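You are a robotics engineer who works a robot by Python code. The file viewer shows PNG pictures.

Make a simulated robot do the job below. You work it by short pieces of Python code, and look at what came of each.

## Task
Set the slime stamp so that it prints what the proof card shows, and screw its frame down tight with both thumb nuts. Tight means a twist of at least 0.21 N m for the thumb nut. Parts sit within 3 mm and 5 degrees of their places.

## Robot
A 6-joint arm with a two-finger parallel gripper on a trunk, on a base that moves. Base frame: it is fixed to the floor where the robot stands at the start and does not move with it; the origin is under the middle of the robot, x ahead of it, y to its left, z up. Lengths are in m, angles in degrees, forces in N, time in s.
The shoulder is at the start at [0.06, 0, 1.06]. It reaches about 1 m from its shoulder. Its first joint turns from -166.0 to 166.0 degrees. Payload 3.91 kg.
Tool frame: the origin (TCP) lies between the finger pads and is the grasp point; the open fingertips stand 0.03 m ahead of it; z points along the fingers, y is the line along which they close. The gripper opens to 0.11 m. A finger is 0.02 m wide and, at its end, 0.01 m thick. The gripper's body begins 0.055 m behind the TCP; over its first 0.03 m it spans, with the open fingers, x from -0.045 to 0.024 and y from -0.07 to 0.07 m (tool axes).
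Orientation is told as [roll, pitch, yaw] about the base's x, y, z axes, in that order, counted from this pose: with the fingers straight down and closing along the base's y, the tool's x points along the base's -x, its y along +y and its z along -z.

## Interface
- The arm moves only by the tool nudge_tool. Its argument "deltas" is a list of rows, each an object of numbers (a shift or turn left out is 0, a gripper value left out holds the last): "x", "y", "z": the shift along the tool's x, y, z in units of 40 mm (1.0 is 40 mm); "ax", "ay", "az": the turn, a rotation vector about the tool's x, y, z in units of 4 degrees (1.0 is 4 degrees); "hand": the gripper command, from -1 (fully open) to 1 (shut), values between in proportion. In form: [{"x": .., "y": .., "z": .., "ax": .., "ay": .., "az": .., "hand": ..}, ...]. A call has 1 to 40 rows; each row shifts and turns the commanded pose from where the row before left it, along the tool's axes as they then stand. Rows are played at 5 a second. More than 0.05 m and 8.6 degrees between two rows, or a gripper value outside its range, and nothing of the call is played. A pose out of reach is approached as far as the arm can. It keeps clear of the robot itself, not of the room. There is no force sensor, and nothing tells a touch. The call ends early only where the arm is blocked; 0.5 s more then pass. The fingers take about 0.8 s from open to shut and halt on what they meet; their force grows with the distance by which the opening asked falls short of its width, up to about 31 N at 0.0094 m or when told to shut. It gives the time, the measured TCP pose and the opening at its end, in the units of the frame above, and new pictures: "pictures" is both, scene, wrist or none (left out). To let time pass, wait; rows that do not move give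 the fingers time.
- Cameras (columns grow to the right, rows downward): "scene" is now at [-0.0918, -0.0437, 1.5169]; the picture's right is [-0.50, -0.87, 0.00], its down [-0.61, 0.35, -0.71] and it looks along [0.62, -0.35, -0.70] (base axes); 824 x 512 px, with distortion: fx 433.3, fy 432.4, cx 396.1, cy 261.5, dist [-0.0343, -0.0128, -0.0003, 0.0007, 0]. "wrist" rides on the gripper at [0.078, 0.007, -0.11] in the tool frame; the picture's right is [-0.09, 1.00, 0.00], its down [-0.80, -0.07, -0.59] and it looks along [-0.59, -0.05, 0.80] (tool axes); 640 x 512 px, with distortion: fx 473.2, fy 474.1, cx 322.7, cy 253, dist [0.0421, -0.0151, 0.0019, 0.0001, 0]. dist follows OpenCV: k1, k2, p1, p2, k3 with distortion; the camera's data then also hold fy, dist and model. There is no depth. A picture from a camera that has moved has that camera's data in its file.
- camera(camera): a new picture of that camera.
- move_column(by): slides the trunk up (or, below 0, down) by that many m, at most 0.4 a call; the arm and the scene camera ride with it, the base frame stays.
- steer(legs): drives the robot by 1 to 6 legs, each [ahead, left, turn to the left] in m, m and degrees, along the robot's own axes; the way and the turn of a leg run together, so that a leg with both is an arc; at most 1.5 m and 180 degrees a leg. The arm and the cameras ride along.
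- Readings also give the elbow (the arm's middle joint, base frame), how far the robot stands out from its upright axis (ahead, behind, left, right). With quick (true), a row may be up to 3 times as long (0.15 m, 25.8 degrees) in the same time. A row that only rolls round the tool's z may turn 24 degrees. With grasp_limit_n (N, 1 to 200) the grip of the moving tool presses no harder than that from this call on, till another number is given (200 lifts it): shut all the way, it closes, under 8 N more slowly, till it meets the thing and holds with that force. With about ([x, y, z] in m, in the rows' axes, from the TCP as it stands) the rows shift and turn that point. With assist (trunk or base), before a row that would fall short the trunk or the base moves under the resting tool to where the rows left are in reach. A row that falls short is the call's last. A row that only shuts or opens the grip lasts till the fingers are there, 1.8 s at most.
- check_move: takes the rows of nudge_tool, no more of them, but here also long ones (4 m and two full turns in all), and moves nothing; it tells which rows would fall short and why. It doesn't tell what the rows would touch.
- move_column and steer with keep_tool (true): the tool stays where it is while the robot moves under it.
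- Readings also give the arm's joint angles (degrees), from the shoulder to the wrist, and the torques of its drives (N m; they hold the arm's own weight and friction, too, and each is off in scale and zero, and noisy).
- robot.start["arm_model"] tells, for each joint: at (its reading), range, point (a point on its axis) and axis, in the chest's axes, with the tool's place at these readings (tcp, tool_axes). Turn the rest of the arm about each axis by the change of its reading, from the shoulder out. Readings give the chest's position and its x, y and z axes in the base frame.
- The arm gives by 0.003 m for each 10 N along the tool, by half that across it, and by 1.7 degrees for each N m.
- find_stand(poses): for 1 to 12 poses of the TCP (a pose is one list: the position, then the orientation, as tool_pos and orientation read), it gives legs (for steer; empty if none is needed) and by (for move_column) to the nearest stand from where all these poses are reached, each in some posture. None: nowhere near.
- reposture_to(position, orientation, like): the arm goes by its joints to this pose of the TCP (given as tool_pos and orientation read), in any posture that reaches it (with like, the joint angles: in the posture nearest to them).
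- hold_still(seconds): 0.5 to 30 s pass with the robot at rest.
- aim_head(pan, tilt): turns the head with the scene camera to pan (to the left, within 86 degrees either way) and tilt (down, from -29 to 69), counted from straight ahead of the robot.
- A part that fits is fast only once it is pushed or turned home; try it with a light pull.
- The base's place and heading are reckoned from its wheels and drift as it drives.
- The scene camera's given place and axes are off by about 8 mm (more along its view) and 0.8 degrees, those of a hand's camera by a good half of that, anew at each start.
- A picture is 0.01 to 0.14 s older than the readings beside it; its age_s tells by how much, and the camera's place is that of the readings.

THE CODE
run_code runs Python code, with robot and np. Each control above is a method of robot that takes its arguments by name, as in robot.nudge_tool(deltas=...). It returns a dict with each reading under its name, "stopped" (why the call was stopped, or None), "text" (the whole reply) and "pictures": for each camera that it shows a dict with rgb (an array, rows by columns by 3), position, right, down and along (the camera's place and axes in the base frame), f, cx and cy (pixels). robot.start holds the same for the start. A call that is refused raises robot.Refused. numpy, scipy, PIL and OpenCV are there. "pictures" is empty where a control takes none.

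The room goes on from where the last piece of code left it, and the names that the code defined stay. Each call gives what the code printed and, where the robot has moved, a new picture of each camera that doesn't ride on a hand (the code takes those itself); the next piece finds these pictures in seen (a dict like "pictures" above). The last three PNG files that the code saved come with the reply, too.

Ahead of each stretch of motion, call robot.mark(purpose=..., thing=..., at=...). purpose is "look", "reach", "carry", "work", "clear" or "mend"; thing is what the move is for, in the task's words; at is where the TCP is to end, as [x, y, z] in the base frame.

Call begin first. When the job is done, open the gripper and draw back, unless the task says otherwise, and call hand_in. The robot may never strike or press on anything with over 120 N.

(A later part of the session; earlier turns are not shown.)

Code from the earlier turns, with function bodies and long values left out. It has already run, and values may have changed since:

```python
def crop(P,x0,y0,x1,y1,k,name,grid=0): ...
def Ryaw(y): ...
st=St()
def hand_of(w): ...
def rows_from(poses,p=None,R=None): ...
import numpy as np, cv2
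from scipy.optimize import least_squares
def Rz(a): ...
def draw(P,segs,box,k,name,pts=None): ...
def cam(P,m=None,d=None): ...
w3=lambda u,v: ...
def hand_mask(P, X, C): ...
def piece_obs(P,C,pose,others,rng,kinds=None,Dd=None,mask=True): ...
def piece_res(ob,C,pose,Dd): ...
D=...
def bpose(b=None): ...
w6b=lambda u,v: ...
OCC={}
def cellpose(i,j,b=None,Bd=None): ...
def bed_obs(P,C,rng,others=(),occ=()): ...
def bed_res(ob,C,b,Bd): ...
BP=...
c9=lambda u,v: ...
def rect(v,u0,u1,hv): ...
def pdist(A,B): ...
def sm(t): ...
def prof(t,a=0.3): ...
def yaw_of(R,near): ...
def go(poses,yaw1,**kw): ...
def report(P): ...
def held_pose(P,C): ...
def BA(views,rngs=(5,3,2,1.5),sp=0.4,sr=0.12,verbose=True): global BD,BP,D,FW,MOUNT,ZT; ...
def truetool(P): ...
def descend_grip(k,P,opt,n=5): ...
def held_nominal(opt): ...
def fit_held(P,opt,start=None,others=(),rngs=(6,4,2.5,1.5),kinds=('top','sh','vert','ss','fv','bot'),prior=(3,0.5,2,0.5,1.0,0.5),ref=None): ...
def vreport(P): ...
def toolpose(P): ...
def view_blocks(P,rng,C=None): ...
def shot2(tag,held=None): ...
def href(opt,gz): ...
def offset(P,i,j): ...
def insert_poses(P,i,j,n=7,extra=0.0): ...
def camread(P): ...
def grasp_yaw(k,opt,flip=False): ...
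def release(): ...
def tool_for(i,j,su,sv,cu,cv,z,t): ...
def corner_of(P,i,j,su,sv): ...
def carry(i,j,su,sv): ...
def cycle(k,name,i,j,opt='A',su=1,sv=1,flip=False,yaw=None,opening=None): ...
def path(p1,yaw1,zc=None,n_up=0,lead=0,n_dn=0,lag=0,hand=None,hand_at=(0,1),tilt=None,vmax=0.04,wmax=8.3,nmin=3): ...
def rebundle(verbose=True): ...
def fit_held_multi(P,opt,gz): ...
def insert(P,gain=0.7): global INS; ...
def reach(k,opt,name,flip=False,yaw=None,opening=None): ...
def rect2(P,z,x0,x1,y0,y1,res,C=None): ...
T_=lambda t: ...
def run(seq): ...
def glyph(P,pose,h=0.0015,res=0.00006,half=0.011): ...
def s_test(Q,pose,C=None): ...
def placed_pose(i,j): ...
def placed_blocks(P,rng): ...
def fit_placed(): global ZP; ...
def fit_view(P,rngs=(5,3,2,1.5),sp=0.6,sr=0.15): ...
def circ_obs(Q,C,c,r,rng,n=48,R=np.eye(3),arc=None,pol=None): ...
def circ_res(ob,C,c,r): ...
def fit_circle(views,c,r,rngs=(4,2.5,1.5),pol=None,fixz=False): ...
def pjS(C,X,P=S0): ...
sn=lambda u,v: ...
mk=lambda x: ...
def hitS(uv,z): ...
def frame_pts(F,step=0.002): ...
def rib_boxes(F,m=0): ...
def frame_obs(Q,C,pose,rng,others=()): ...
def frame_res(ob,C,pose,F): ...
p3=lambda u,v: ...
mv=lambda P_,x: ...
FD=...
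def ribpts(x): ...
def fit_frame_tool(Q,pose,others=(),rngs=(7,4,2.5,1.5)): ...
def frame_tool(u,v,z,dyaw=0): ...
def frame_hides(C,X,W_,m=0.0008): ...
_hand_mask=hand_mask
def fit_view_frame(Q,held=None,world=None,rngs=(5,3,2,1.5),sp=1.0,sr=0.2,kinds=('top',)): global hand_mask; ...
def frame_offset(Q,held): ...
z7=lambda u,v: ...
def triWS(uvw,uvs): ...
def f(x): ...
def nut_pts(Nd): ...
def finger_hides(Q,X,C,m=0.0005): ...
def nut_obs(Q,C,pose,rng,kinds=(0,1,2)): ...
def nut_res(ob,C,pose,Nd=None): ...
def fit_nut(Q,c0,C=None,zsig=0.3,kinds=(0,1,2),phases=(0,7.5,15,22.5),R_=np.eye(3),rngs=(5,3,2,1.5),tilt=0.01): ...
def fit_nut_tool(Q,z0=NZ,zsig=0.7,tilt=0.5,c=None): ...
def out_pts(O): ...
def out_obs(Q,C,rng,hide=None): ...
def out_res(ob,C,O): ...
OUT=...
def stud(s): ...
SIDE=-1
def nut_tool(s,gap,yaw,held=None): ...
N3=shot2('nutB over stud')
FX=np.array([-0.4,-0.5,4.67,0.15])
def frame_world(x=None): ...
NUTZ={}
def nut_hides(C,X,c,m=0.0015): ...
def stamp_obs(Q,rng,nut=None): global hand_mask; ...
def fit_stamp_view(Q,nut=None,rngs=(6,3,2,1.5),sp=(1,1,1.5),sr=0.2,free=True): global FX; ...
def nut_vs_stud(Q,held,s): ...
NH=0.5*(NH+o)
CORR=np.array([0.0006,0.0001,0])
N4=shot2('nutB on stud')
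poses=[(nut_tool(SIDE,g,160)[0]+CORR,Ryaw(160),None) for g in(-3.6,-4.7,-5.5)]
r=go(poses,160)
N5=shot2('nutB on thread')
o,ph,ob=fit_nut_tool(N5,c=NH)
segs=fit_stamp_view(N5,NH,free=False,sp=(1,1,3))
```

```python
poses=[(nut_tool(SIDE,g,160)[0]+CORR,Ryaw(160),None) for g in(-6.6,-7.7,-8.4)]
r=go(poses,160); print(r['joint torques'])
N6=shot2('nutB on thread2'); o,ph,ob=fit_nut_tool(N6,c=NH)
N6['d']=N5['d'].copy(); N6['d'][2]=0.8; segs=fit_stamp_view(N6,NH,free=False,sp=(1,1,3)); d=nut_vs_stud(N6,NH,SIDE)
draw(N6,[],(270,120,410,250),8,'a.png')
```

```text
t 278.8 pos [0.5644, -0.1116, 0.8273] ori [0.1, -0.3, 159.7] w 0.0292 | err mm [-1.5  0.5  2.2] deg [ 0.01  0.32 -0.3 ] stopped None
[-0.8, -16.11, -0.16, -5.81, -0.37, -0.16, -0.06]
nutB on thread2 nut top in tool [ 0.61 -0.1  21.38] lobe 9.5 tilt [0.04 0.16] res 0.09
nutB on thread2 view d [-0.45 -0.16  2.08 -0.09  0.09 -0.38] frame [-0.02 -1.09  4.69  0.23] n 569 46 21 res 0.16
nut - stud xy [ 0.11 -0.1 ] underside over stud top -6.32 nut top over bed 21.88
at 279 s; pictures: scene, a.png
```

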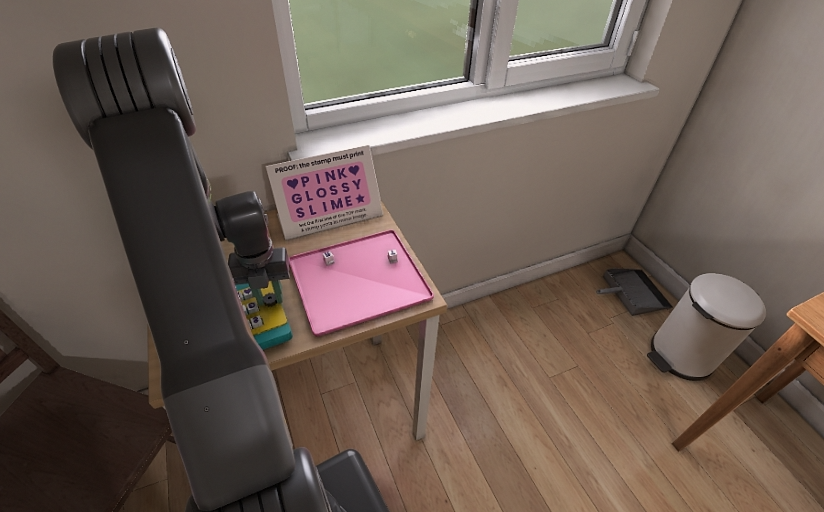

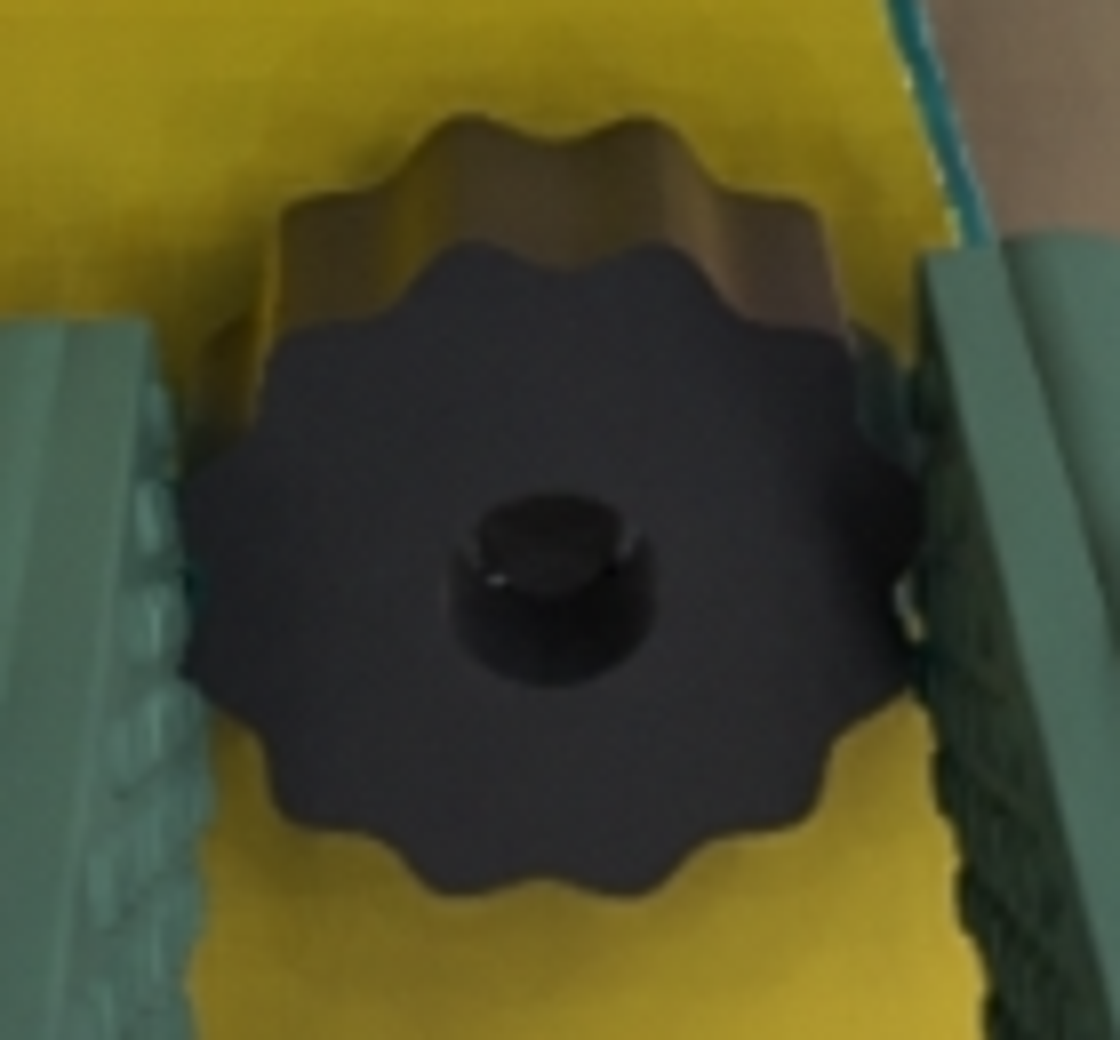

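```python
def turn_poses(y0,y1,z0,z1,held,axis,wmax=21,a=0.2,hand=None):
    n=int(np.ceil(abs(y1-y0)/wmax/(1-a))); n=max(n,2); out=[]
    for i in range(1,n+1):
        s=float(prof(i/n,a)); R=Ryaw(y0+(y1-y0)*s); c=np.r_[axis[:2],0]-R@np.r_[held[:2],0]; c[2]=z0+(z1-z0)*s; out.append((c,R,hand))
    return out
AX=(st.p+st.R@np.r_[NH[:2],0])[:2]
poses=turn_poses(160,-140,st.p[2],st.p[2]-0.0002,NH,AX)
print(len(poses),robot.check_move(deltas=rows_from(poses))['text'])
robot.mark(purpose='work',thing='thumb nut',at=poses[-1][0].tolist())
QUICK={}
try: r=go(poses,-140)
except robot.Refused as ex:
    print('refused:',ex); r=None
if r:
    print(r['joint torques'],r['joint angles'])
    N7=shot2('nutB stroke1'); o,ph,ob=fit_nut_tool(N7,c=NH)
    N7['d']=N6['d'].copy(); N7['d'][2]=1; segs=fit_stamp_view(N7,NH,free=False,sp=(1,1,3)); d=nut_vs_stud(N7,o,SIDE)
    draw(N7,segs,(0,0,640,340),3,'a.png')
```

```text
18 every row is in reach
t 282.7 pos [0.5649, -0.1128, 0.8262] ori [-0.1, -0.2, -140.1] w 0.0292 | err mm [-1.2 -0.   1.3] deg [-0.05  0.22 -0.1 ] stopped None
[-0.76, -17.95, -0.16, -5.7, -0.52, -0.15, -0.01] [5.4, 55.5, 0.0, 85.8, 0.1, 38.7, 134.6]
nutB stroke1 nut top in tool [ 0.63 -0.12 21.25] lobe 9.3 tilt [-0.05  0.06] res 0.07
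nutB stroke1 view d [-0.42  0.04  1.19 -0.1  -0.06  0.34] frame [-0.02 -1.09  4.69  0.23] n 585 29 20 res 0.2
nut - stud xy [0.19 0.1 ] underside over stud top -7.34 nut top over bed 20.86
at 283 s; pictures: scene, a.png
```

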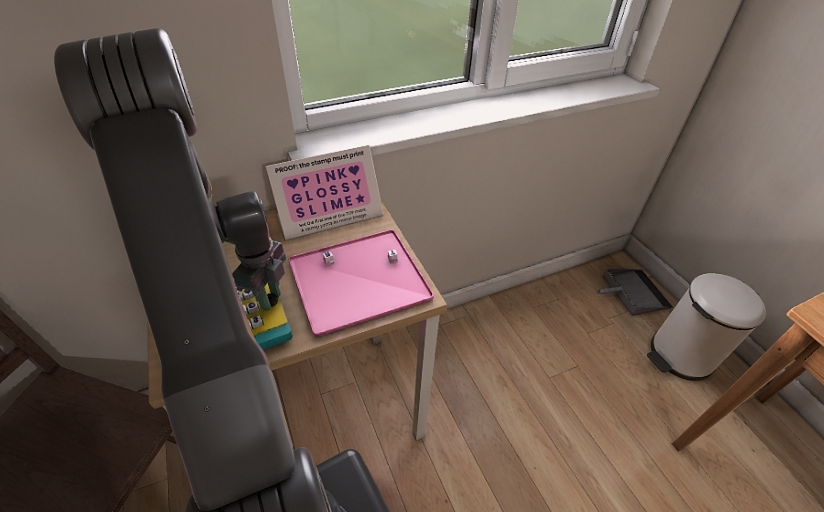

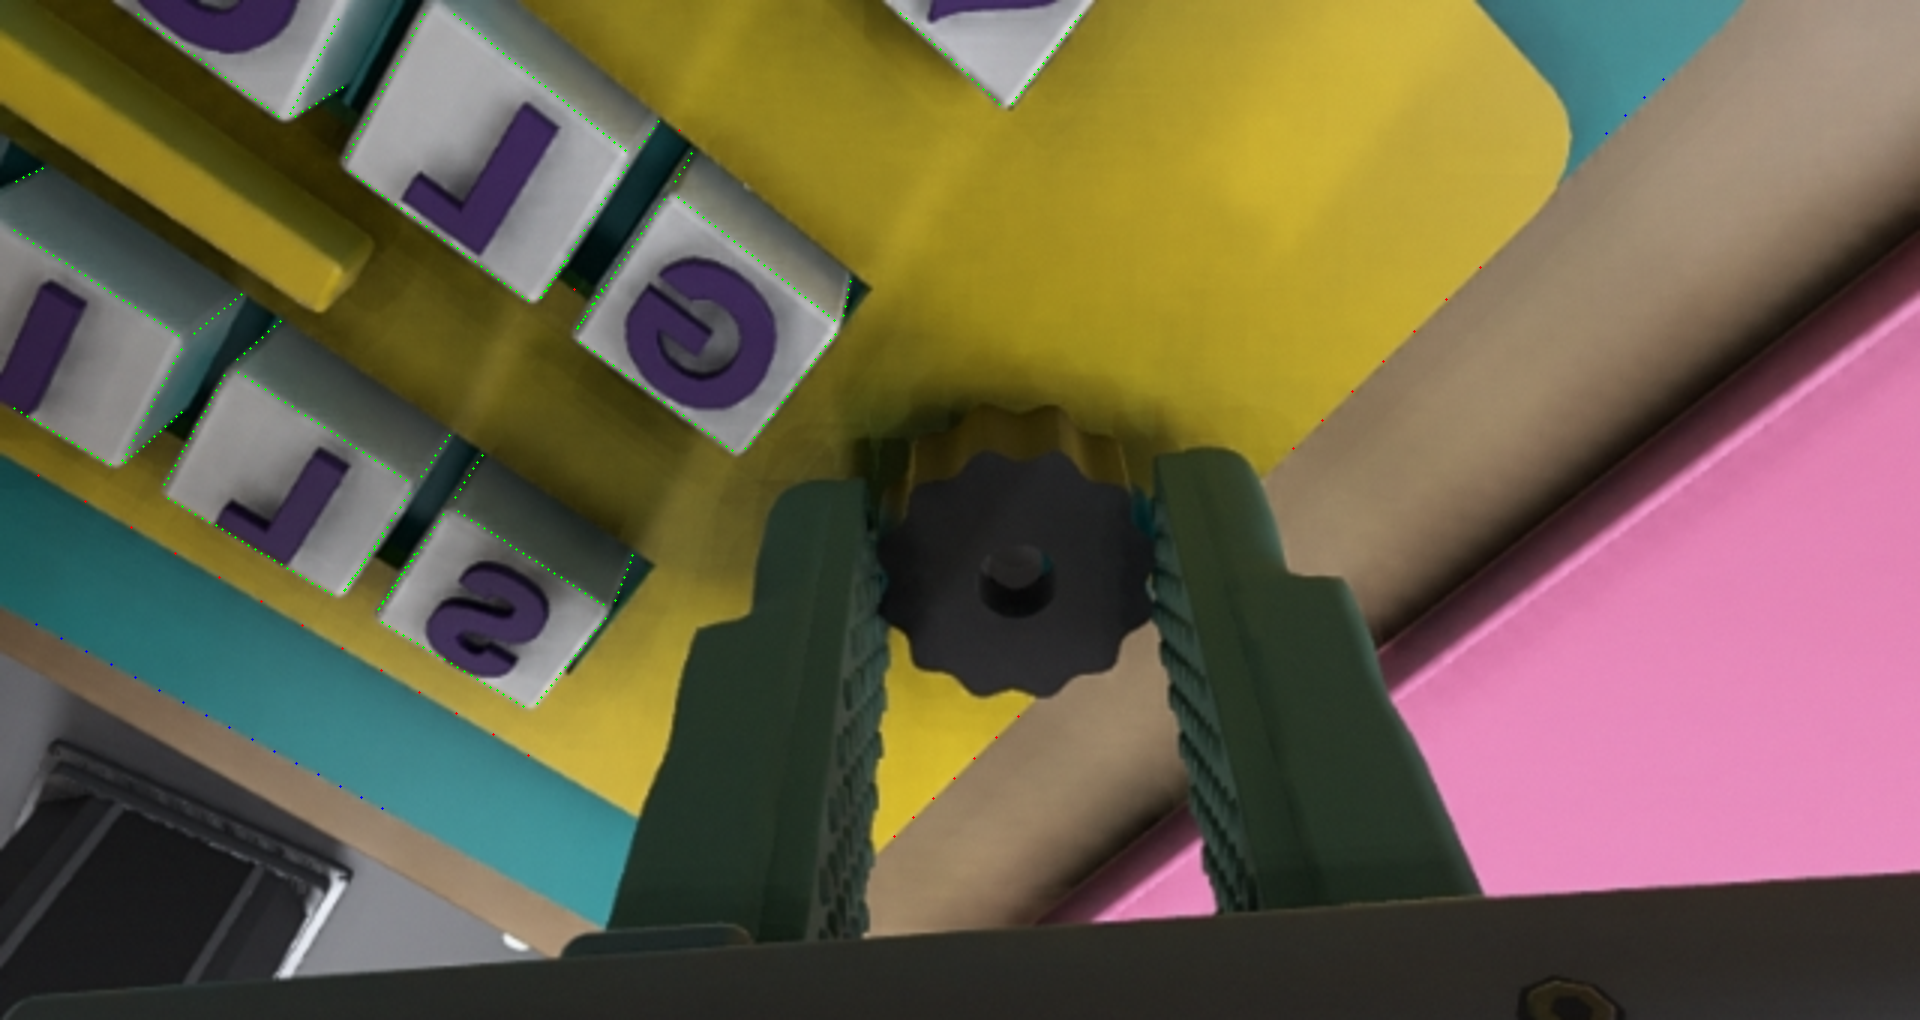

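```python
PITCH=1.25; NT={SIDE:20.86}
def regrip(s,y1,grip=0.0235,**kw):
    y0=st.yaw; n=int(np.ceil(abs(y1-y0)/22/0.8)); p0=st.p.copy()
    pg=np.r_[AX,BP[2]+NT[s]*1e-3+0.0212]; zc=max(BP[2]+0.0195+0.03,pg[2]+0.001)
    poses=[(p0,st.R,hand_of(0.036))]
    for i in range(1,n+1):
        a=float(prof(i/n,0.2)); p=p0+(pg-p0)*a
        p[2]=p0[2]+(zc-p0[2])*float(sm(i/5))+(pg[2]-zc)*float(sm((i-(n-5))/5))
        poses.append((p,Ryaw(y0+(y1-y0)*a),None))
    poses.append((poses[-1][0],poses[-1][1],hand_of(grip) if grip>0 else 1.0))
    robot.mark(purpose='work',thing='thumb nut',at=pg.tolist())
    r=go(poses,y1,**kw); assert not r['stopped'] and 0.027<r['width']<0.0305
    Q=shot2('regrip'); o,ph,ob=fit_nut_tool(Q); st.nh=o; st.ph=ph; return Q
def stroke(s,y1,wmax=22,pre=0.0003,**kw):
    y0=st.yaw; ax=(st.p+st.R@np.r_[st.nh[:2]*[0.7,0],0])[:2]
    poses=turn_poses(y0,y1,st.p[2],st.p[2]-PITCH*1e-3*(y0-y1)/360-pre,st.nh*[0.7,0,0],ax,wmax=wmax)
    robot.mark(purpose='work',thing='thumb nut',at=poses[-1][0].tolist())
    r=go(poses,y1,**kw); assert not r['stopped']
    Q=shot2('stroke'); o,ph,ob=fit_nut_tool(Q,c=st.nh); Q['d'][:3]=[-0.4,0,0.5]
    fit_stamp_view(Q,o,free=False,sp=(1,1,2)); d=nut_vs_stud(Q,o,s)
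    slip=(ph-st.ph+15)%30-15; pred=NT[s]-PITCH*(y0-y1)/360; NT[s]=0.5*(pred+d[2]+16.2)
    print('torques',r['joint torques'],'slip',round(slip,1),'predicted top',round(pred,2)); st.ph=ph
    return Q
for _ in range(3):
    regrip(SIDE,130); Q=stroke(SIDE,-140)
draw(Q,[],(0,0,640,340),3,'a.png')
```

```text
Traceback (most recent call last):
  File "code66", line 26, in <module>
    regrip(SIDE,130); Q=stroke(SIDE,-140)
    ~~~~~~^^^^^^^^^^
  File "code66", line 13, in regrip
    r=go(poses,y1,**kw); assert not r['stopped'] and 0.027<r['width']<0.0305
  File "code10", line 27, in go
    r=play(poses,**kw); st.yaw=yaw1
  File "code4", line 24, in play
    r=robot.nudge_tool(**a)
Refused: row 3 steps farther than a row can; nothing moved
at 283 s; pictures: scene
```

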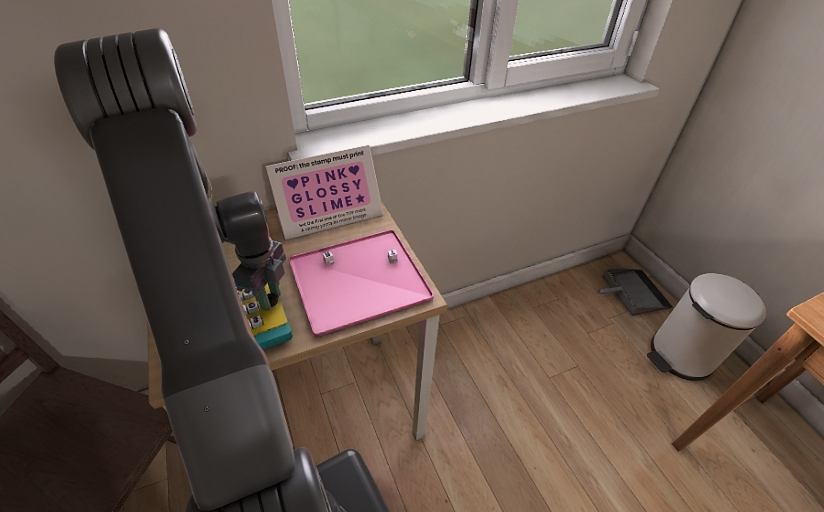

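```python
def regrip(s,y1,grip=0.0235,**kw):
    y0=st.yaw; p0=st.p.copy(); pg=np.r_[AX,BP[2]+NT[s]*1e-3+0.0212]; zc=max(BP[2]+0.0195+0.03,pg[2]+0.001)
    mid=y1-y0-2*(3+8.3); n=int(np.ceil((mid+14)/23)); w=np.ones(n); w[0]=w[-1]=0.7
    inc=np.r_[3,8.3,w*mid/w.sum(),8.3,3]; assert inc.max()<23.9
    poses=[(p0,st.R,hand_of(0.036))]; y=y0
    for i,dy in enumerate(inc):
        y+=dy; p=pg.copy(); p[2]=zc
        if i==0: p=0.5*(p0+p)
        if i==len(inc)-2: p[2]=0.55*pg[2]+0.45*zc
        if i==len(inc)-1: p=pg.copy()
        poses.append((p,Ryaw(y),None))
    poses.append((poses[-1][0],poses[-1][1],None))
    poses.append((poses[-1][0],poses[-1][1],hand_of(grip) if grip>0 else 1.0))
    robot.mark(purpose='work',thing='thumb nut',at=pg.tolist())
    r=go(poses,y1,**kw); assert not r['stopped'] and 0.027<r['width']<0.0305
    Q=shot2('regrip'); o,ph,ob=fit_nut_tool(Q); st.nh=o; st.ph=ph; return Q
regrip(SIDE,130); Q=stroke(SIDE,-140)
draw(Q,[],(0,0,640,340),2,'a.png')
```

```text
t 287.4 pos [0.5641, -0.1119, 0.8262] ori [0.2, 0.0, 130.0] w 0.0292 | err mm [-2.4  0.4  0.2] deg [-0.13  0.15 -0.  ] stopped None
regrip nut top in tool [ 0.54 -0.1  21.33] lobe 8.9 tilt [0.11 0.03] res 0.07
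t 290.9 pos [0.5656, -0.1124, 0.8254] ori [-0.1, -0.1, -140.0] w 0.0292 | err mm [-0.9  0.4  0.6] deg [ 0.01  0.14 -0.  ] stopped None
stroke nut top in tool [ 0.55 -0.12 21.35] lobe 8.8 tilt [-0.03  0.08] res 0.07
stroke view d [-0.73  0.11  0.47 -0.09 -0.08  0.38] frame [-0.02 -1.09  4.69  0.23] n 588 29 20 res 0.21
nut - stud xy [0.19 0.09] underside over stud top -8.26 nut top over bed 19.94
torques [0.08, -19.16, 0.07, -8.8, -1.23, -0.56, -0.04] slip -0.1 predicted top 19.92
at 291 s; pictures: scene, a.png
```

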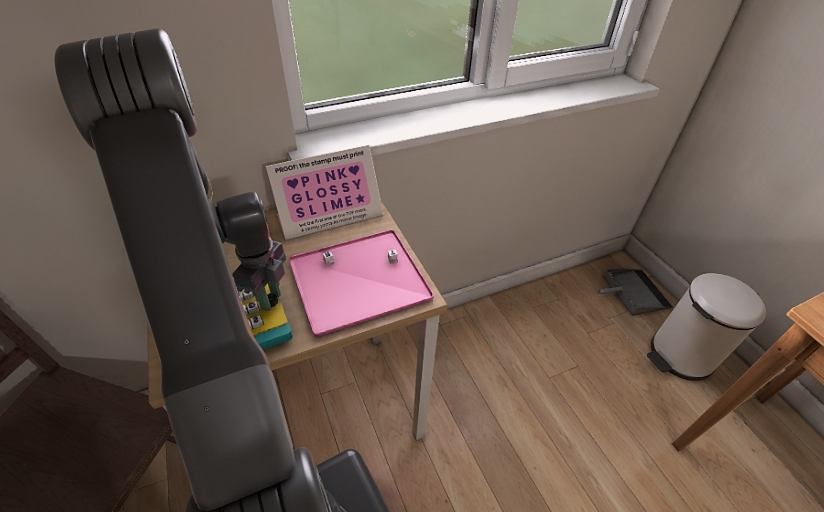

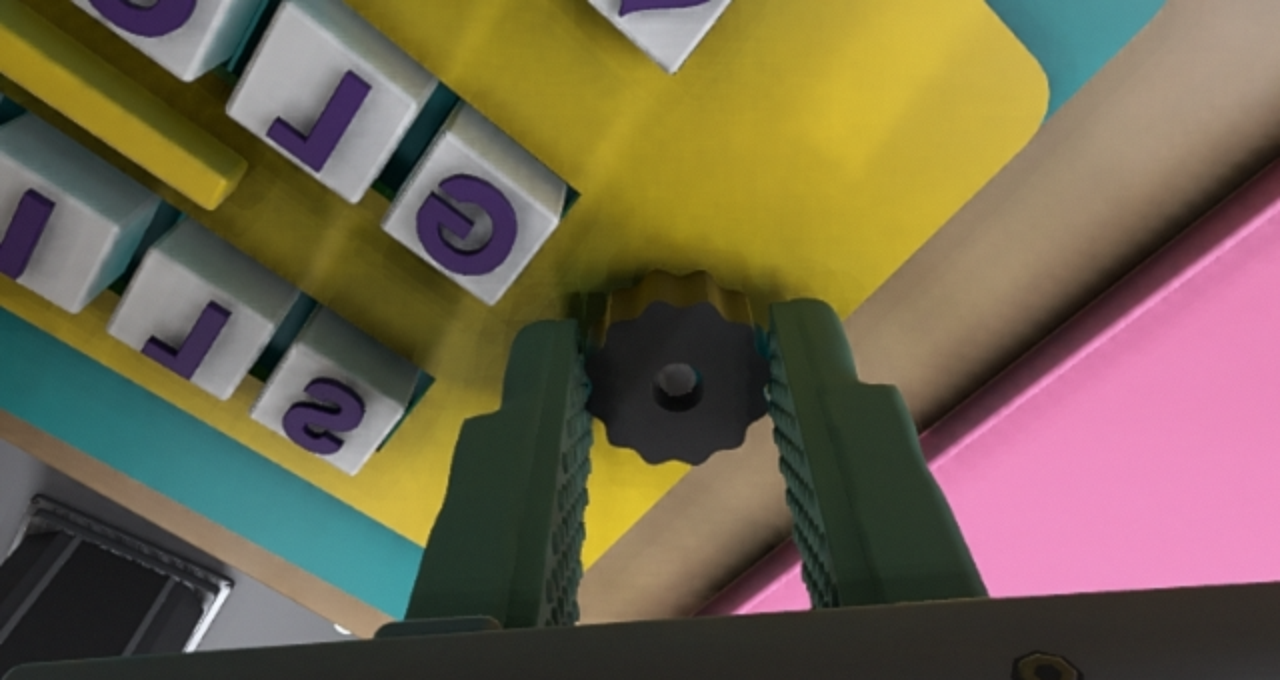

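```python
for _ in range(2):
    regrip(SIDE,130); Q=stroke(SIDE,-140)
regrip(SIDE,130,grip=0.025); Q=stroke(SIDE,-140)
draw(Q,[],(0,0,640,340),2,'a.png')
```

```text
t 295.8 pos [0.5647, -0.1111, 0.8259] ori [0.4, 0.0, 130.0] w 0.0292 | err mm [-1.8  1.2  0.8] deg [-0.26  0.31 -0.  ] stopped None
regrip nut top in tool [-0.2  -0.07 21.81] lobe 7.5 tilt [0.21 0.02] res 0.07
t 299.3 pos [0.5646, -0.1125, 0.8263] ori [-0.2, 0.0, -139.7] w 0.0292 | err mm [-1.9 -0.4  2.5] deg [0.15 0.13 0.3 ] stopped None
stroke nut top in tool [-0.22 -0.12 21.85] lobe 7.3 tilt [-0.06  0.13] res 0.08
stroke view d [-0.27 -0.09  0.94 -0.06 -0.03  0.44] frame [-0.02 -1.09  4.69  0.23] n 605 29 20 res 0.21
nut - stud xy [0.12 0.13] underside over stud top -9.22 nut top over bed 18.98
torques [-0.9, -17.5, -0.38, -5.63, -0.45, -0.02, 0.02] slip -0.2 predicted top 19.0
t 304.2 pos [0.5651, -0.1114, 0.825] ori [0.2, 0.1, 130.1] w 0.0292 | err mm [-1.4  0.9  0.9] deg [-0.21  0.09  0.1 ] stopped None
regrip nut top in tool [ 0.48 -0.11 21.15] lobe 6.5 tilt [ 0.15 -0.06] res 0.07
t 307.7 pos [0.5638, -0.1131, 0.8223] ori [-0.1, -0.5, -140.0] w 0.0291 | err mm [-2.7 -0.4 -0.6] deg [-0.24  0.45 -0.  ] stopped None
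stroke nut top in tool [ 0.43 -0.12 21.21] lobe 6.4 tilt [-0.07  0.24] res 0.1
stroke view d [-0.56  0.16  0.28 -0.15  0.12  0.39] frame [-0.02 -1.09  4.69  0.23] n 599 30 20 res 0.22
nut - stud xy [0.21 0.1 ] underside over stud top -10.19 nut top over bed 18.01
torques [-2.8, -18.98, -0.51, -7.68, -0.53, -0.35, -0.09] slip -0.1 predicted top 18.05
t 312.6 pos [0.5653, -0.1122, 0.8249] ori [0.0, 0.0, 130.1] w 0.0292 | err mm [-1.2  0.1  1.7] deg [0.  0.  0.1] stopped None
regrip nut top in tool [-0.3  -0.08 22.  ] lobe 5.2 tilt [-0.01  0.07] res 0.06
t 316.1 pos [0.5661, -0.1125, 0.8234] ori [-0.3, -0.6, -139.9] w 0.0292 | err mm [-0.4 -0.5  1.5] deg [-0.16  0.65  0.1 ] stopped None
stroke nut top in tool [-0.47 -0.12 22.14] lobe 5.1 tilt [-0.15  0.31] res 0.08
stroke view d [ 0.05 -0.04  1.15 -0.18  0.18  0.49] frame [-0.02 -1.09  4.69  0.23] n 615 29 20 res 0.22
nut - stud xy [0.17 0.06] underside over stud top -11.19 nut top over bed 17.01
torques [-3.51, -17.67, -0.28, -7.06, -0.03, -0.22, -0.01] slip -0.1 predicted top 17.09
at 316 s; pictures: scene, a.png
```

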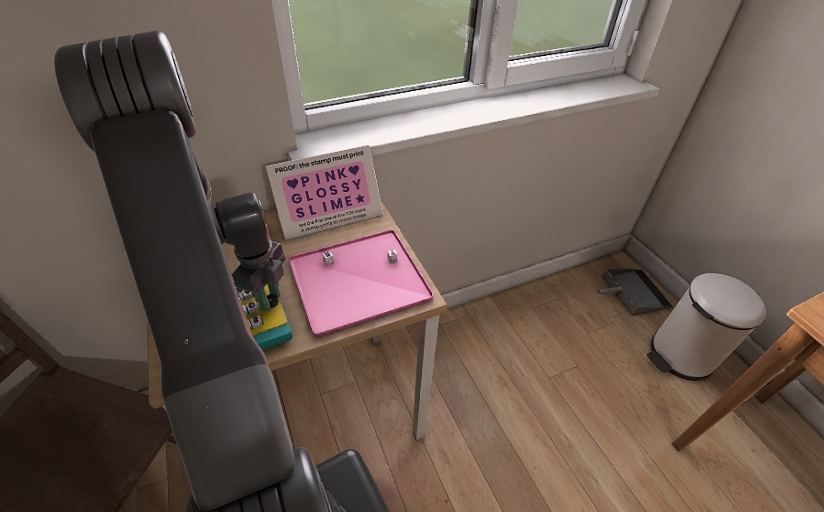

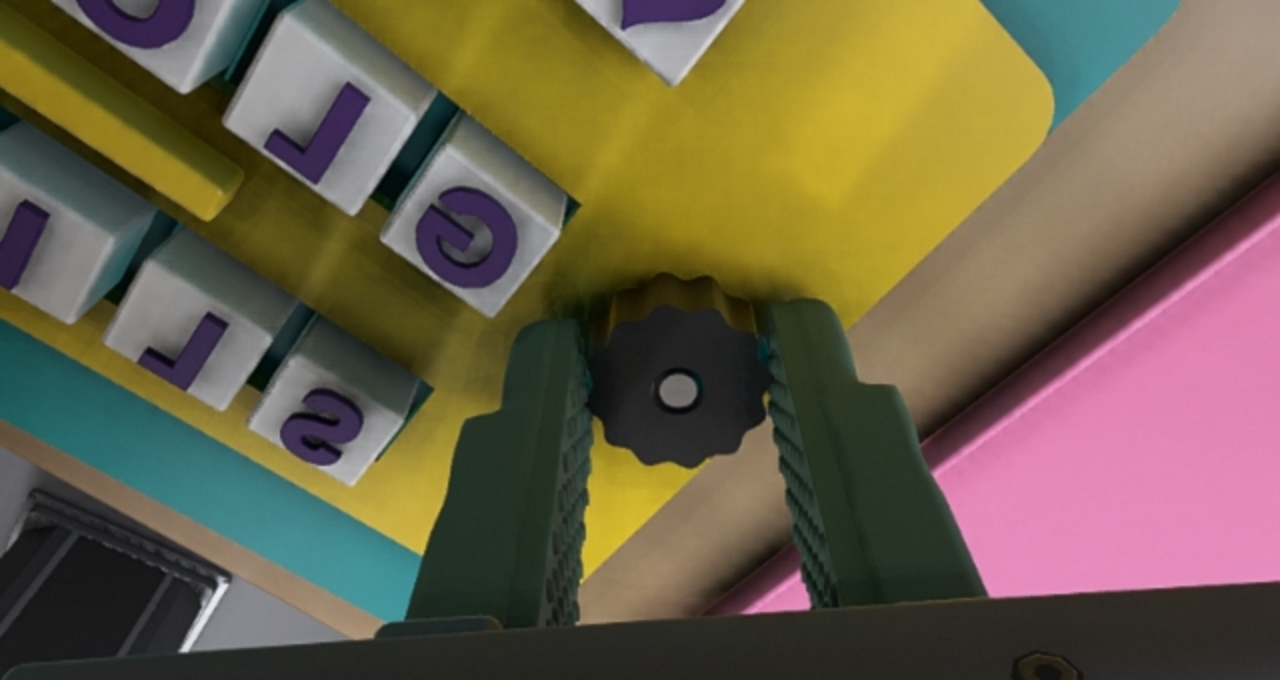

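```python
def tq7(n=3):
    v=[st.last['joint torques'][6]]
    return v
def step(s,dy,wmax=12):
    y0=st.yaw; y1=y0-dy; ax=(st.p+st.R@np.r_[st.nh[:2]*[0.7,0],0])[:2]
    poses=turn_poses(y0,y1,st.p[2],st.p[2]-PITCH*1e-3*dy/360,st.nh*[0.7,0,0],ax,wmax=wmax,a=0.25)
    robot.mark(purpose='work',thing='thumb nut',at=poses[-1][0].tolist())
    r=go(poses,y1); assert not r['stopped']
    Q=shot2('step'); o,ph,ob=fit_nut_tool(Q,c=st.nh); Q['d'][:3]=[-0.3,0,0.7]
    fit_stamp_view(Q,o,free=False,sp=(1,1,2),sr=0.4); d=nut_vs_stud(Q,o,s)
    slip=(ph-st.ph+15)%30-15; st.ph=ph; NT[s]-=PITCH*(dy-abs(slip))/360
    print('>> yaw',y1,'torques',r['joint torques'],'slip',round(slip,1),'yaw lag',Q['d'][5].round(2)); return Q,r['joint torques'][6],slip
regrip(SIDE,130,grip=0,grasp_limit_n=15); print(st.last['joint torques'])
for dy in(60,30,30,30):
    Q,t7,slip=step(SIDE,dy)
    if t7>0.1 or abs(slip)>1: break
draw(Q,[],(0,0,640,340),2,'a.png')
```

```text
t 321.6 pos [0.5656, -0.1127, 0.8233] ori [0.1, -0.2, 130.3] w 0.0291 | err mm [-0.9 -0.4  1.1] deg [0.09 0.21 0.3 ] stopped None
regrip nut top in tool [ 0.03 -0.12 21.8 ] lobe 4.1 tilt [0.03 0.22] res 0.07
[-0.97, -17.36, -0.13, -6.03, -0.63, 0.05, 0.01]
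t 323.3 pos [0.5658, -0.1125, 0.8231] ori [0.3, 0.4, 70.6] w 0.0287 | err mm [-0.7 -0.2  1.1] deg [-0.28  0.42  0.6 ] stopped None
step nut top in tool [ 0.07 -0.11 21.81] lobe 4.1 tilt [ 0.12 -0.13] res 0.07
step view d [-0.76 -0.32  0.1   0.15  0.06  1.  ] frame [-0.02 -1.09  4.69  0.23] n 74 45 102 res 0.2
nut - stud xy [-0.09 -0.26] underside over stud top -11.87 nut top over bed 16.33
>> yaw 70 torques [-3.13, -18.7, -0.26, -6.81, 0.05, -0.16, 0.06] slip 0.0 yaw lag 1.0
t 324.8 pos [0.5663, -0.1122, 0.8233] ori [0.0, -0.1, 39.9] w 0.0288 | err mm [-0.2  0.1  1.4] deg [ 0.06 -0.08 -0.1 ] stopped None
step nut top in tool [ 0.76 -0.13 22.17] lobe 30.0 tilt [0.02 0.11] res 0.07
step view d [ 0.19  0.4   1.07 -0.24 -0.05 -0.06] frame [-0.02 -1.09  4.69  0.23] n 291 46 28 res 0.25
nut - stud xy [ 0.33 -0.19] underside over stud top -11.35 nut top over bed 16.85
>> yaw 40 torques [-1.1, -18.5, -0.38, -4.13, -0.36, 0.53, 0.0] slip -4.1 yaw lag -0.06
at 325 s; pictures: scene, a.png
```

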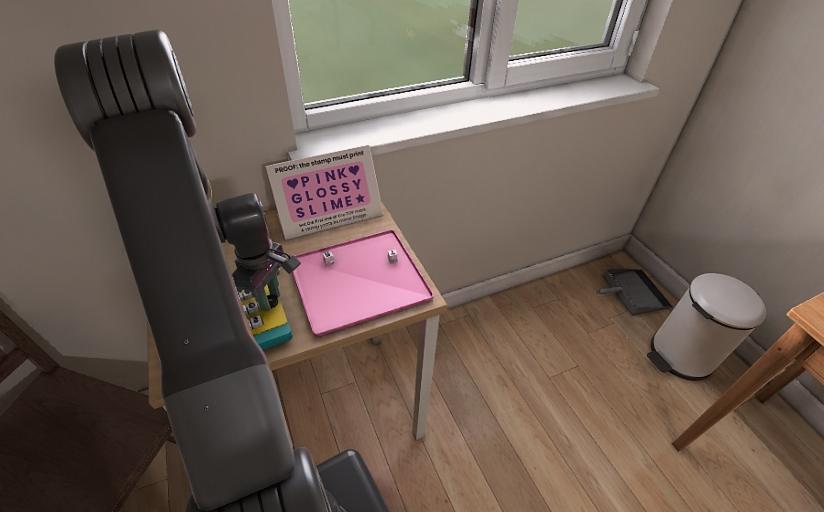

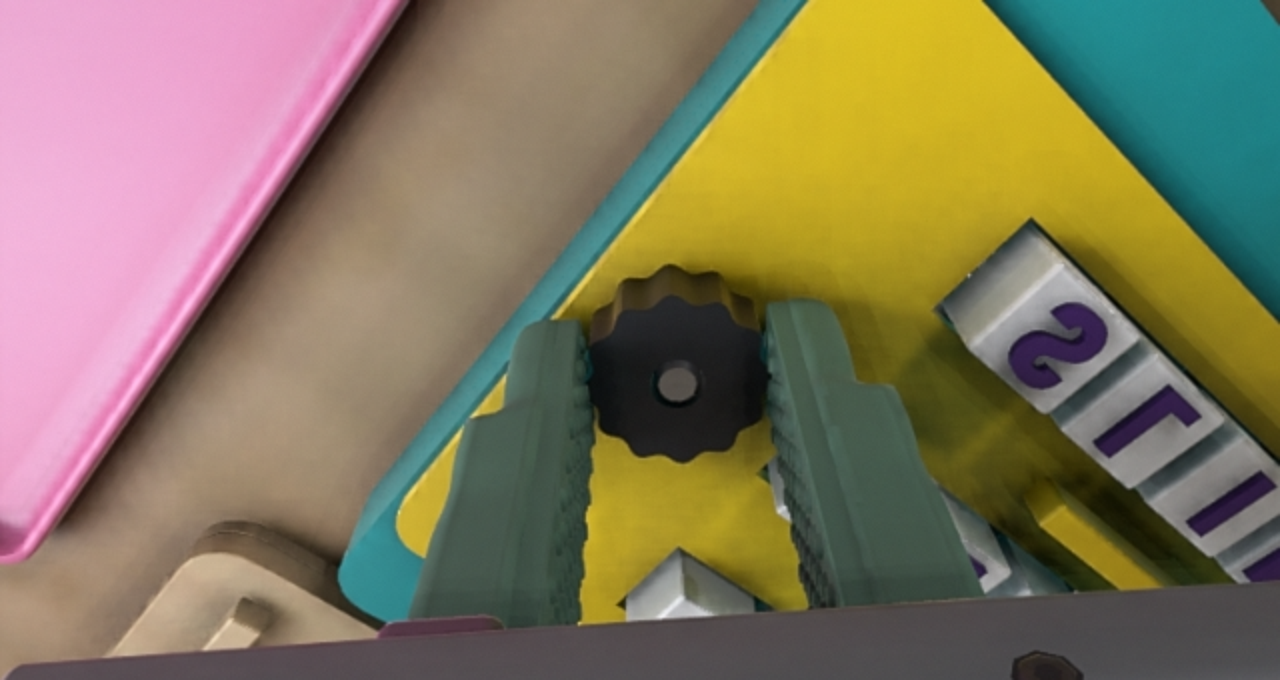

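```python
st.nh=np.array([0.00076,0,0.0221])
Q,t7,slip=step(SIDE,8,wmax=3)
for i in range(2):
    r=robot.hold_still(seconds=0.5); print(r['joint torques'],r['orientation'],r['width'])
draw(Q,[],(270,120,410,250),8,'a.png')
```

```text
t 326.2 pos [0.5665, -0.1121, 0.8234] ori [-0.3, 0.1, 32.2] w 0.0275 | err mm [-0.1  0.2  1.5] deg [-0.31 -0.07  0.2 ] stopped None
step nut top in tool [ 0.91 -0.13 22.27] lobe 7.5 tilt [-0.08  0.04] res 0.07
step view d [ 0.07  0.59  0.76 -0.3  -0.21  0.28] frame [-0.02 -1.09  4.69  0.23] n 274 42 25 res 0.22
nut - stud xy [ 0.12 -0.08] underside over stud top -11.8 nut top over bed 16.4
>> yaw 32 torques [0.25, -17.37, -0.33, -3.43, -0.58, 0.64, 0.31] slip 7.5 yaw lag 0.28
[0.22, -17.57, -0.24, -3.25, -0.54, 0.46, 0.22] [-0.3, 0.1, 32.2] 0.0275
[0.34, -17.21, -0.17, -3.42, -0.23, 0.66, -0.32] [-0.2, 0.0, 32.1] 0.0275
at 327 s; pictures: scene, a.png
```

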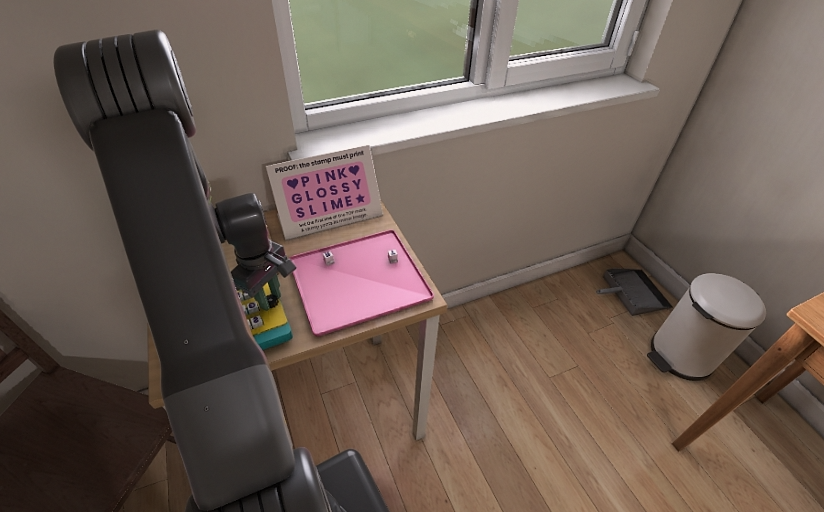

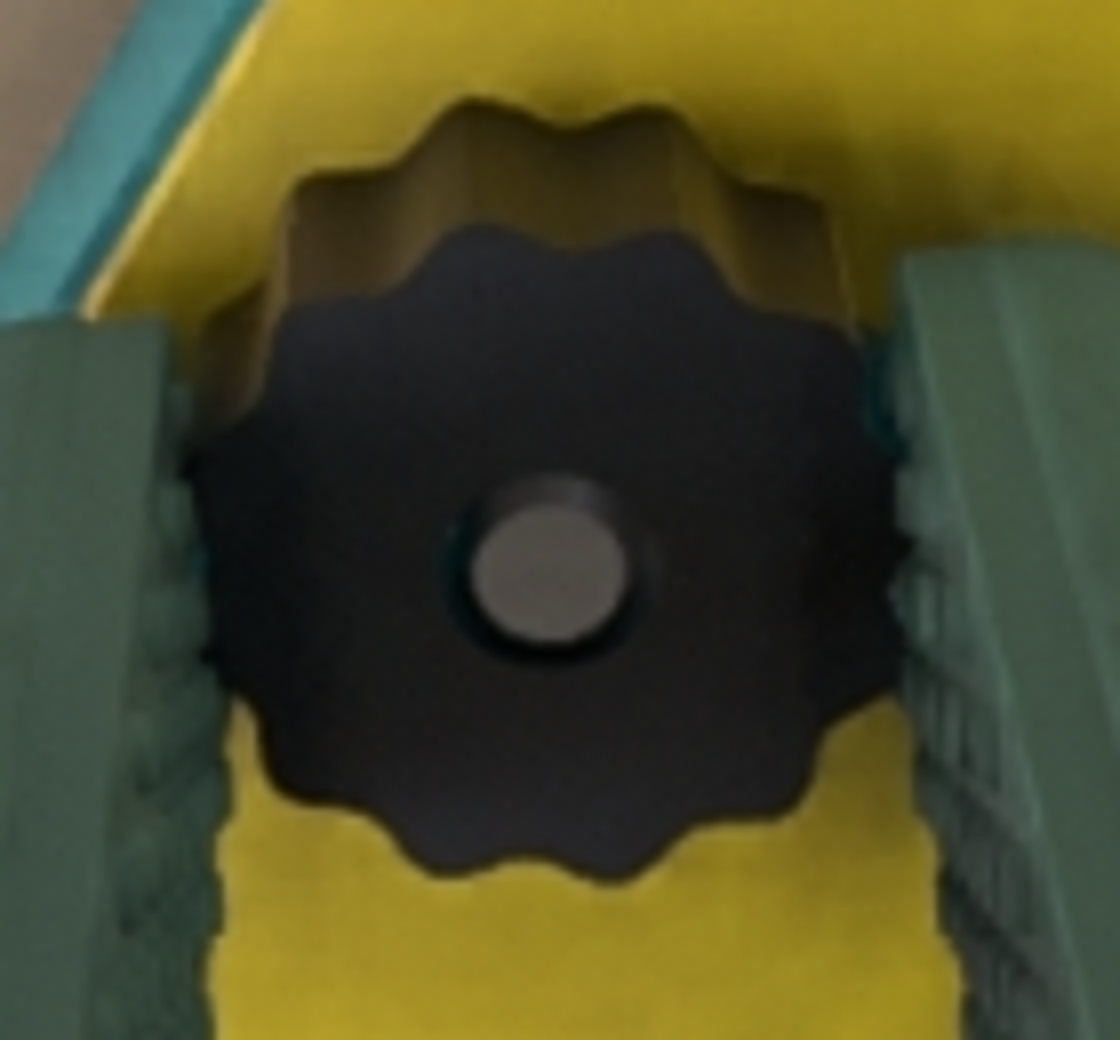

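```python
y0=st.yaw; p=st.p.copy()
poses=[(p,Ryaw(y0),1.0)]+[(p,Ryaw(y0-a),None) for a in(1,2.5,4,5.5,7)]
robot.mark(purpose='work',thing='thumb nut',at=p.tolist())
r=go(poses,y0-7,grasp_limit_n=25); print(r['joint torques'])
Q=shot2('tighten'); o,ph,ob=fit_nut_tool(Q,c=st.nh); print('slip',round((ph-st.ph+15)%30-15,1)); st.ph=ph
Q['d'][:3]=[0,0.5,0.7]; segs=fit_stamp_view(Q,o,free=False,sp=(1,1,2),sr=0.5); nut_vs_stud(Q,o,SIDE)
for i in range(2):
    r=robot.hold_still(seconds=0.5); print(r['joint torques'],r['orientation'],r['width'])
draw(Q,segs,(0,0,640,340),3,'a.png')
```

```text
t 328.7 pos [0.5666, -0.1121, 0.8233] ori [-0.4, 0.1, 26.1] w 0.0276 | err mm [0.  0.2 1.4] deg [-0.4  -0.08  1.1 ] stopped None
[-0.93, -18.18, -0.15, -3.83, 0.72, 0.52, 0.23]
tighten nut top in tool [ 0.97 -0.13 22.2 ] lobe 8.4 tilt [-0.06 -0.05] res 0.06
slip 0.9
tighten view d [-0.02  0.7   0.38 -0.28 -0.29  1.15] frame [-0.02 -1.09  4.69  0.23] n 295 45 23 res 0.15
nut - stud xy [-0.05  0.09] underside over stud top -12.11 nut top over bed 16.09
[-1.11, -18.12, -0.4, -3.59, 0.33, 0.41, 0.09] [-0.3, 0.2, 25.6] 0.0276
[-1.36, -18.02, -0.19, -3.64, -0.1, 0.48, 0.23] [-0.4, 0.1, 25.5] 0.0276
at 330 s; pictures: scene, a.png
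```

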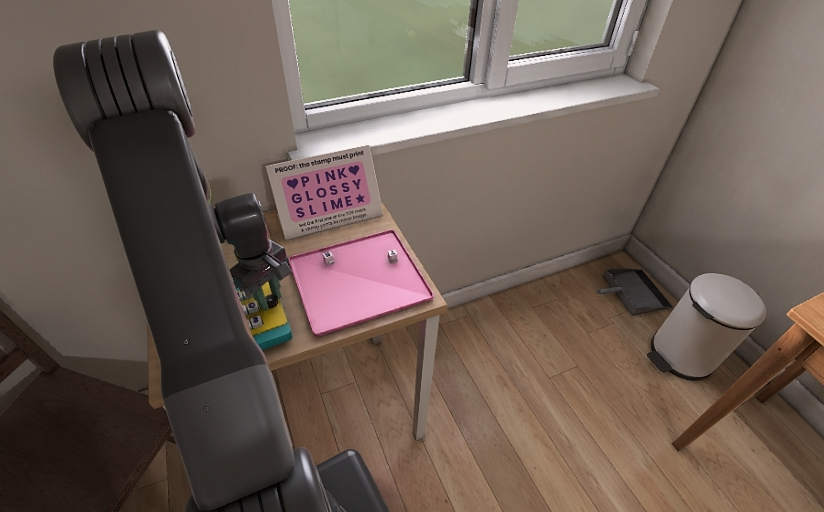

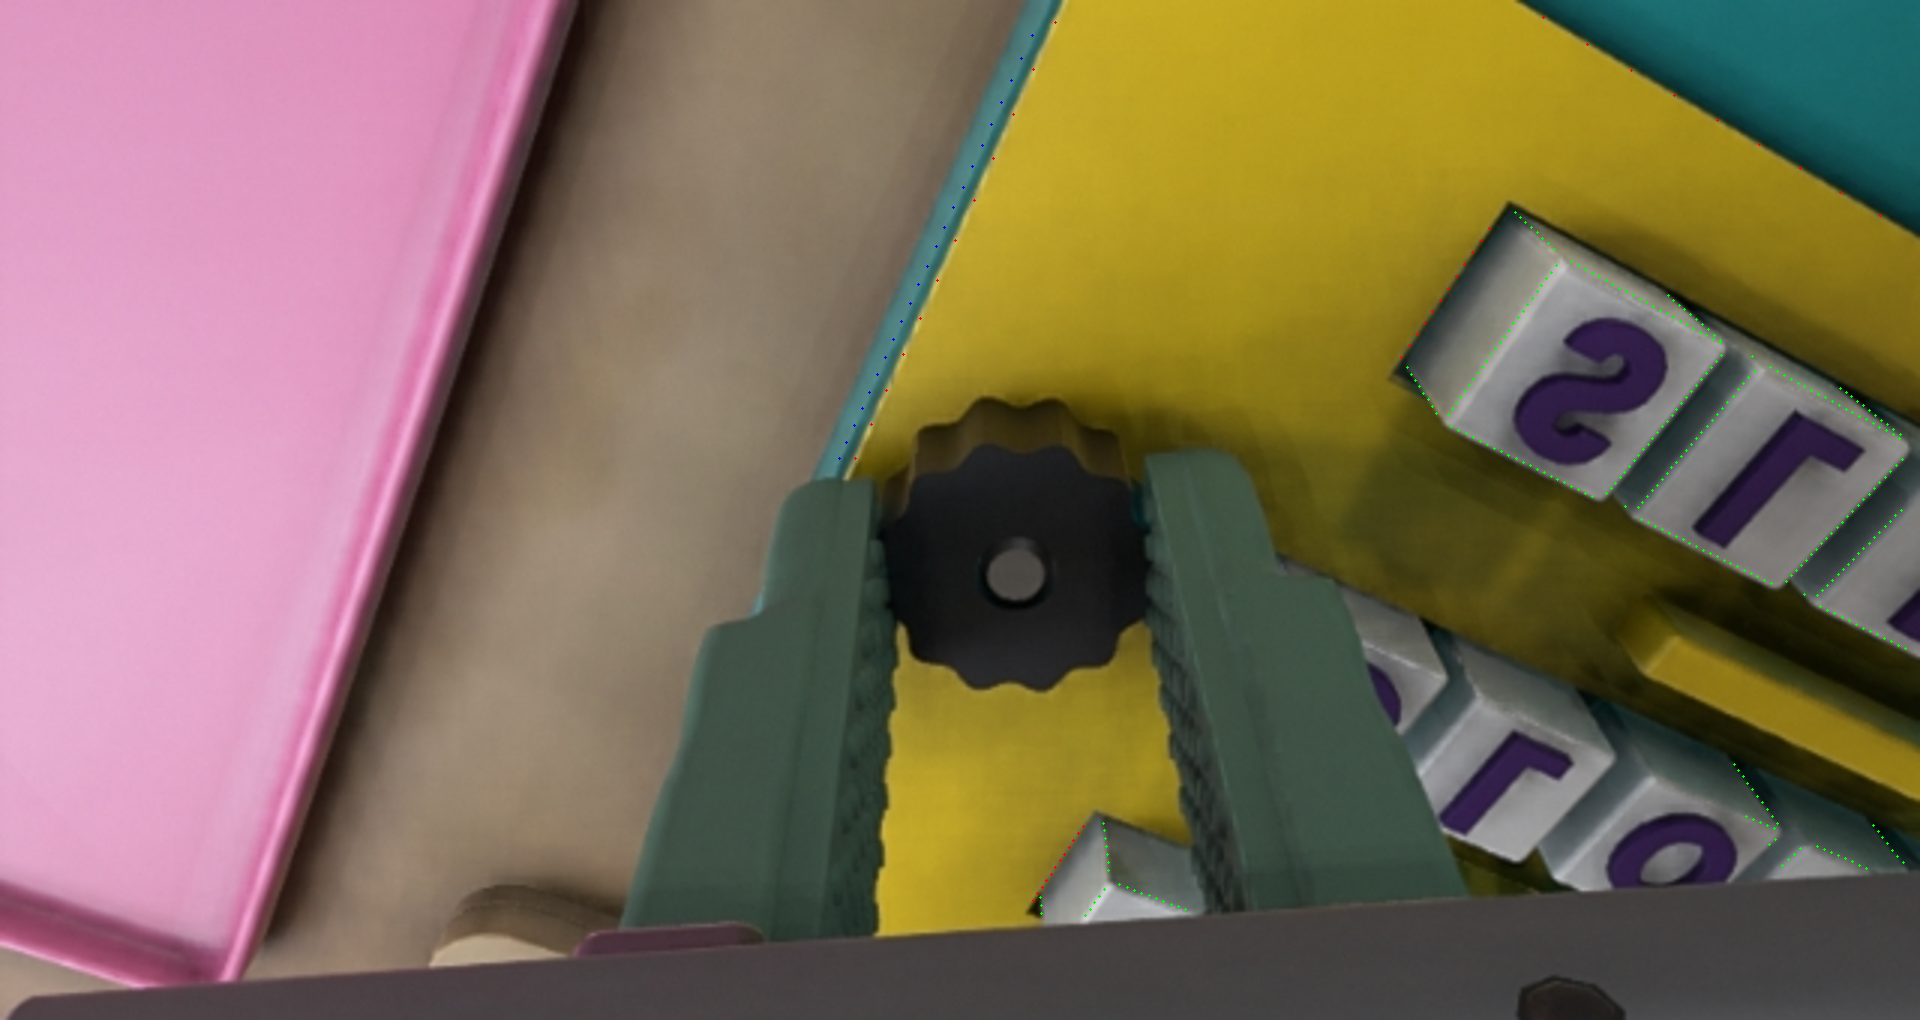

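```python
def twist(s,angles,**kw):
    y0=st.yaw; p=st.p.copy()
    poses=[(p,Ryaw(y0-a),1.0) for a in angles]
    robot.mark(purpose='work',thing='thumb nut',at=p.tolist())
    r=go(poses,y0-angles[-1],**kw)
    Q=shot2('tighten'); o,ph,ob=fit_nut_tool(Q,c=st.nh); slip=(ph-st.ph+15)%30-15; st.ph=ph
    Q['d'][:3]=[0,0.5,0.5]; segs=fit_stamp_view(Q,o,free=False,sp=(1,1,2),sr=0.6); nut_vs_stud(Q,o,s)
    print('>> turned',angles[-1],'slip',round(slip,1),'lag',Q['d'][5].round(2),'torques',r['joint torques'],'nut angle',round((st.yaw+Q['d'][5]+ph)%30,1)); return Q,segs
print('nut angle before',round((st.yaw+1.15+st.ph)%30,1))
Q,segs=twist(SIDE,(0,1.5,3.5,5.5,7.5,9),grasp_limit_n=200)
```

```text
nut angle before 4.5
t 331.1 pos [0.5662, -0.112, 0.8233] ori [-0.3, 0.3, 17.4] w 0.0275 | err mm [-0.4  0.3  1.4] deg [-0.37  0.2   1.4 ] stopped None
tighten nut top in tool [ 1.01 -0.12 22.17] lobe 9.1 tilt [-0.15 -0.15] res 0.07
tighten view d [ 0.91  0.46 -0.32  0.15 -0.53  1.51] frame [-0.02 -1.09  4.69  0.23] n 307 35 22 res 0.21
nut - stud xy [0.86 0.15] underside over stud top -12.79 nut top over bed 15.41
>> turned 9 slip 0.7 lag 1.51 torques [-0.23, -18.31, -0.24, -5.49, -0.42, 0.13, 0.99] nut angle 26.6
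at 331 s; pictures: scene
```

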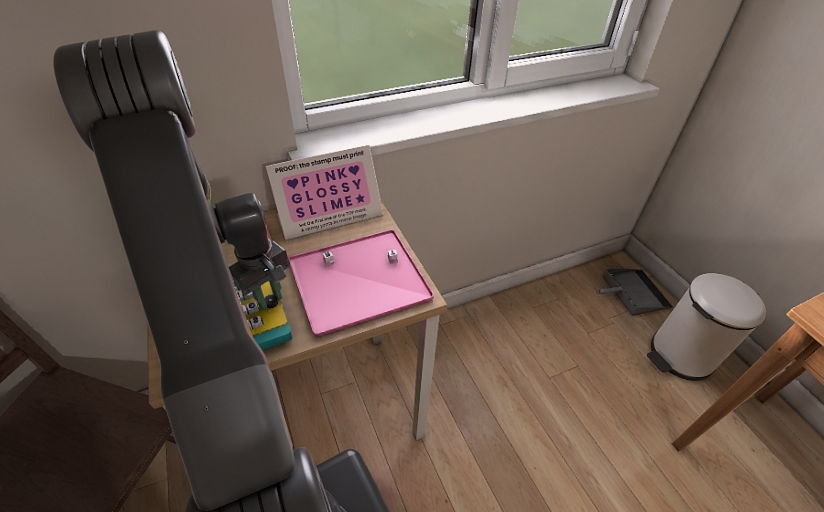

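```python
for i in range(3):
    r=robot.hold_still(seconds=0.5); print(r['joint torques'],r['orientation'],r['width'])
st.last=r
Q2=shot2('tight rest'); o,ph,ob=fit_nut_tool(Q2,c=st.nh); Q2['d'][:]=[0,0.5,0.5,-0.2,0,1]; segs=fit_stamp_view(Q2,o,free=False,sp=(1,1,2),sr=0.6); nut_vs_stud(Q2,o,SIDE); print('nut angle',round((st.yaw+Q2['d'][5]+ph)%30,1))
draw(Q2,segs,(0,0,640,340),3,'a.png')
crop(robot.camera(camera='scene')['pictures']['scene'],150,250,310,390,8,'s.png')
```

```text
[-0.74, -18.66, -0.09, -6.06, 0.55, 0.27, 0.0] [-0.3, 0.2, 16.9] 0.0276
[-0.36, -18.79, -0.11, -5.83, 0.29, 0.05, -0.06] [-0.3, 0.3, 16.7] 0.0276
[-0.25, -18.85, -0.18, -5.91, -1.05, -0.02, 1.01] [-0.3, 0.3, 16.7] 0.0276
tight rest nut top in tool [ 1.01 -0.13 22.14] lobe 9.5 tilt [-0.13 -0.17] res 0.07
tight rest view d [-0.05  0.42  0.94 -0.44 -0.22  0.73] frame [-0.02 -1.09  4.69  0.23] n 411 38 22 res 0.18
nut - stud xy [-0.23 -0.12] underside over stud top -11.48 nut top over bed 16.72
nut angle 26.2
at 333 s; pictures: scene, a.png, s.png
```

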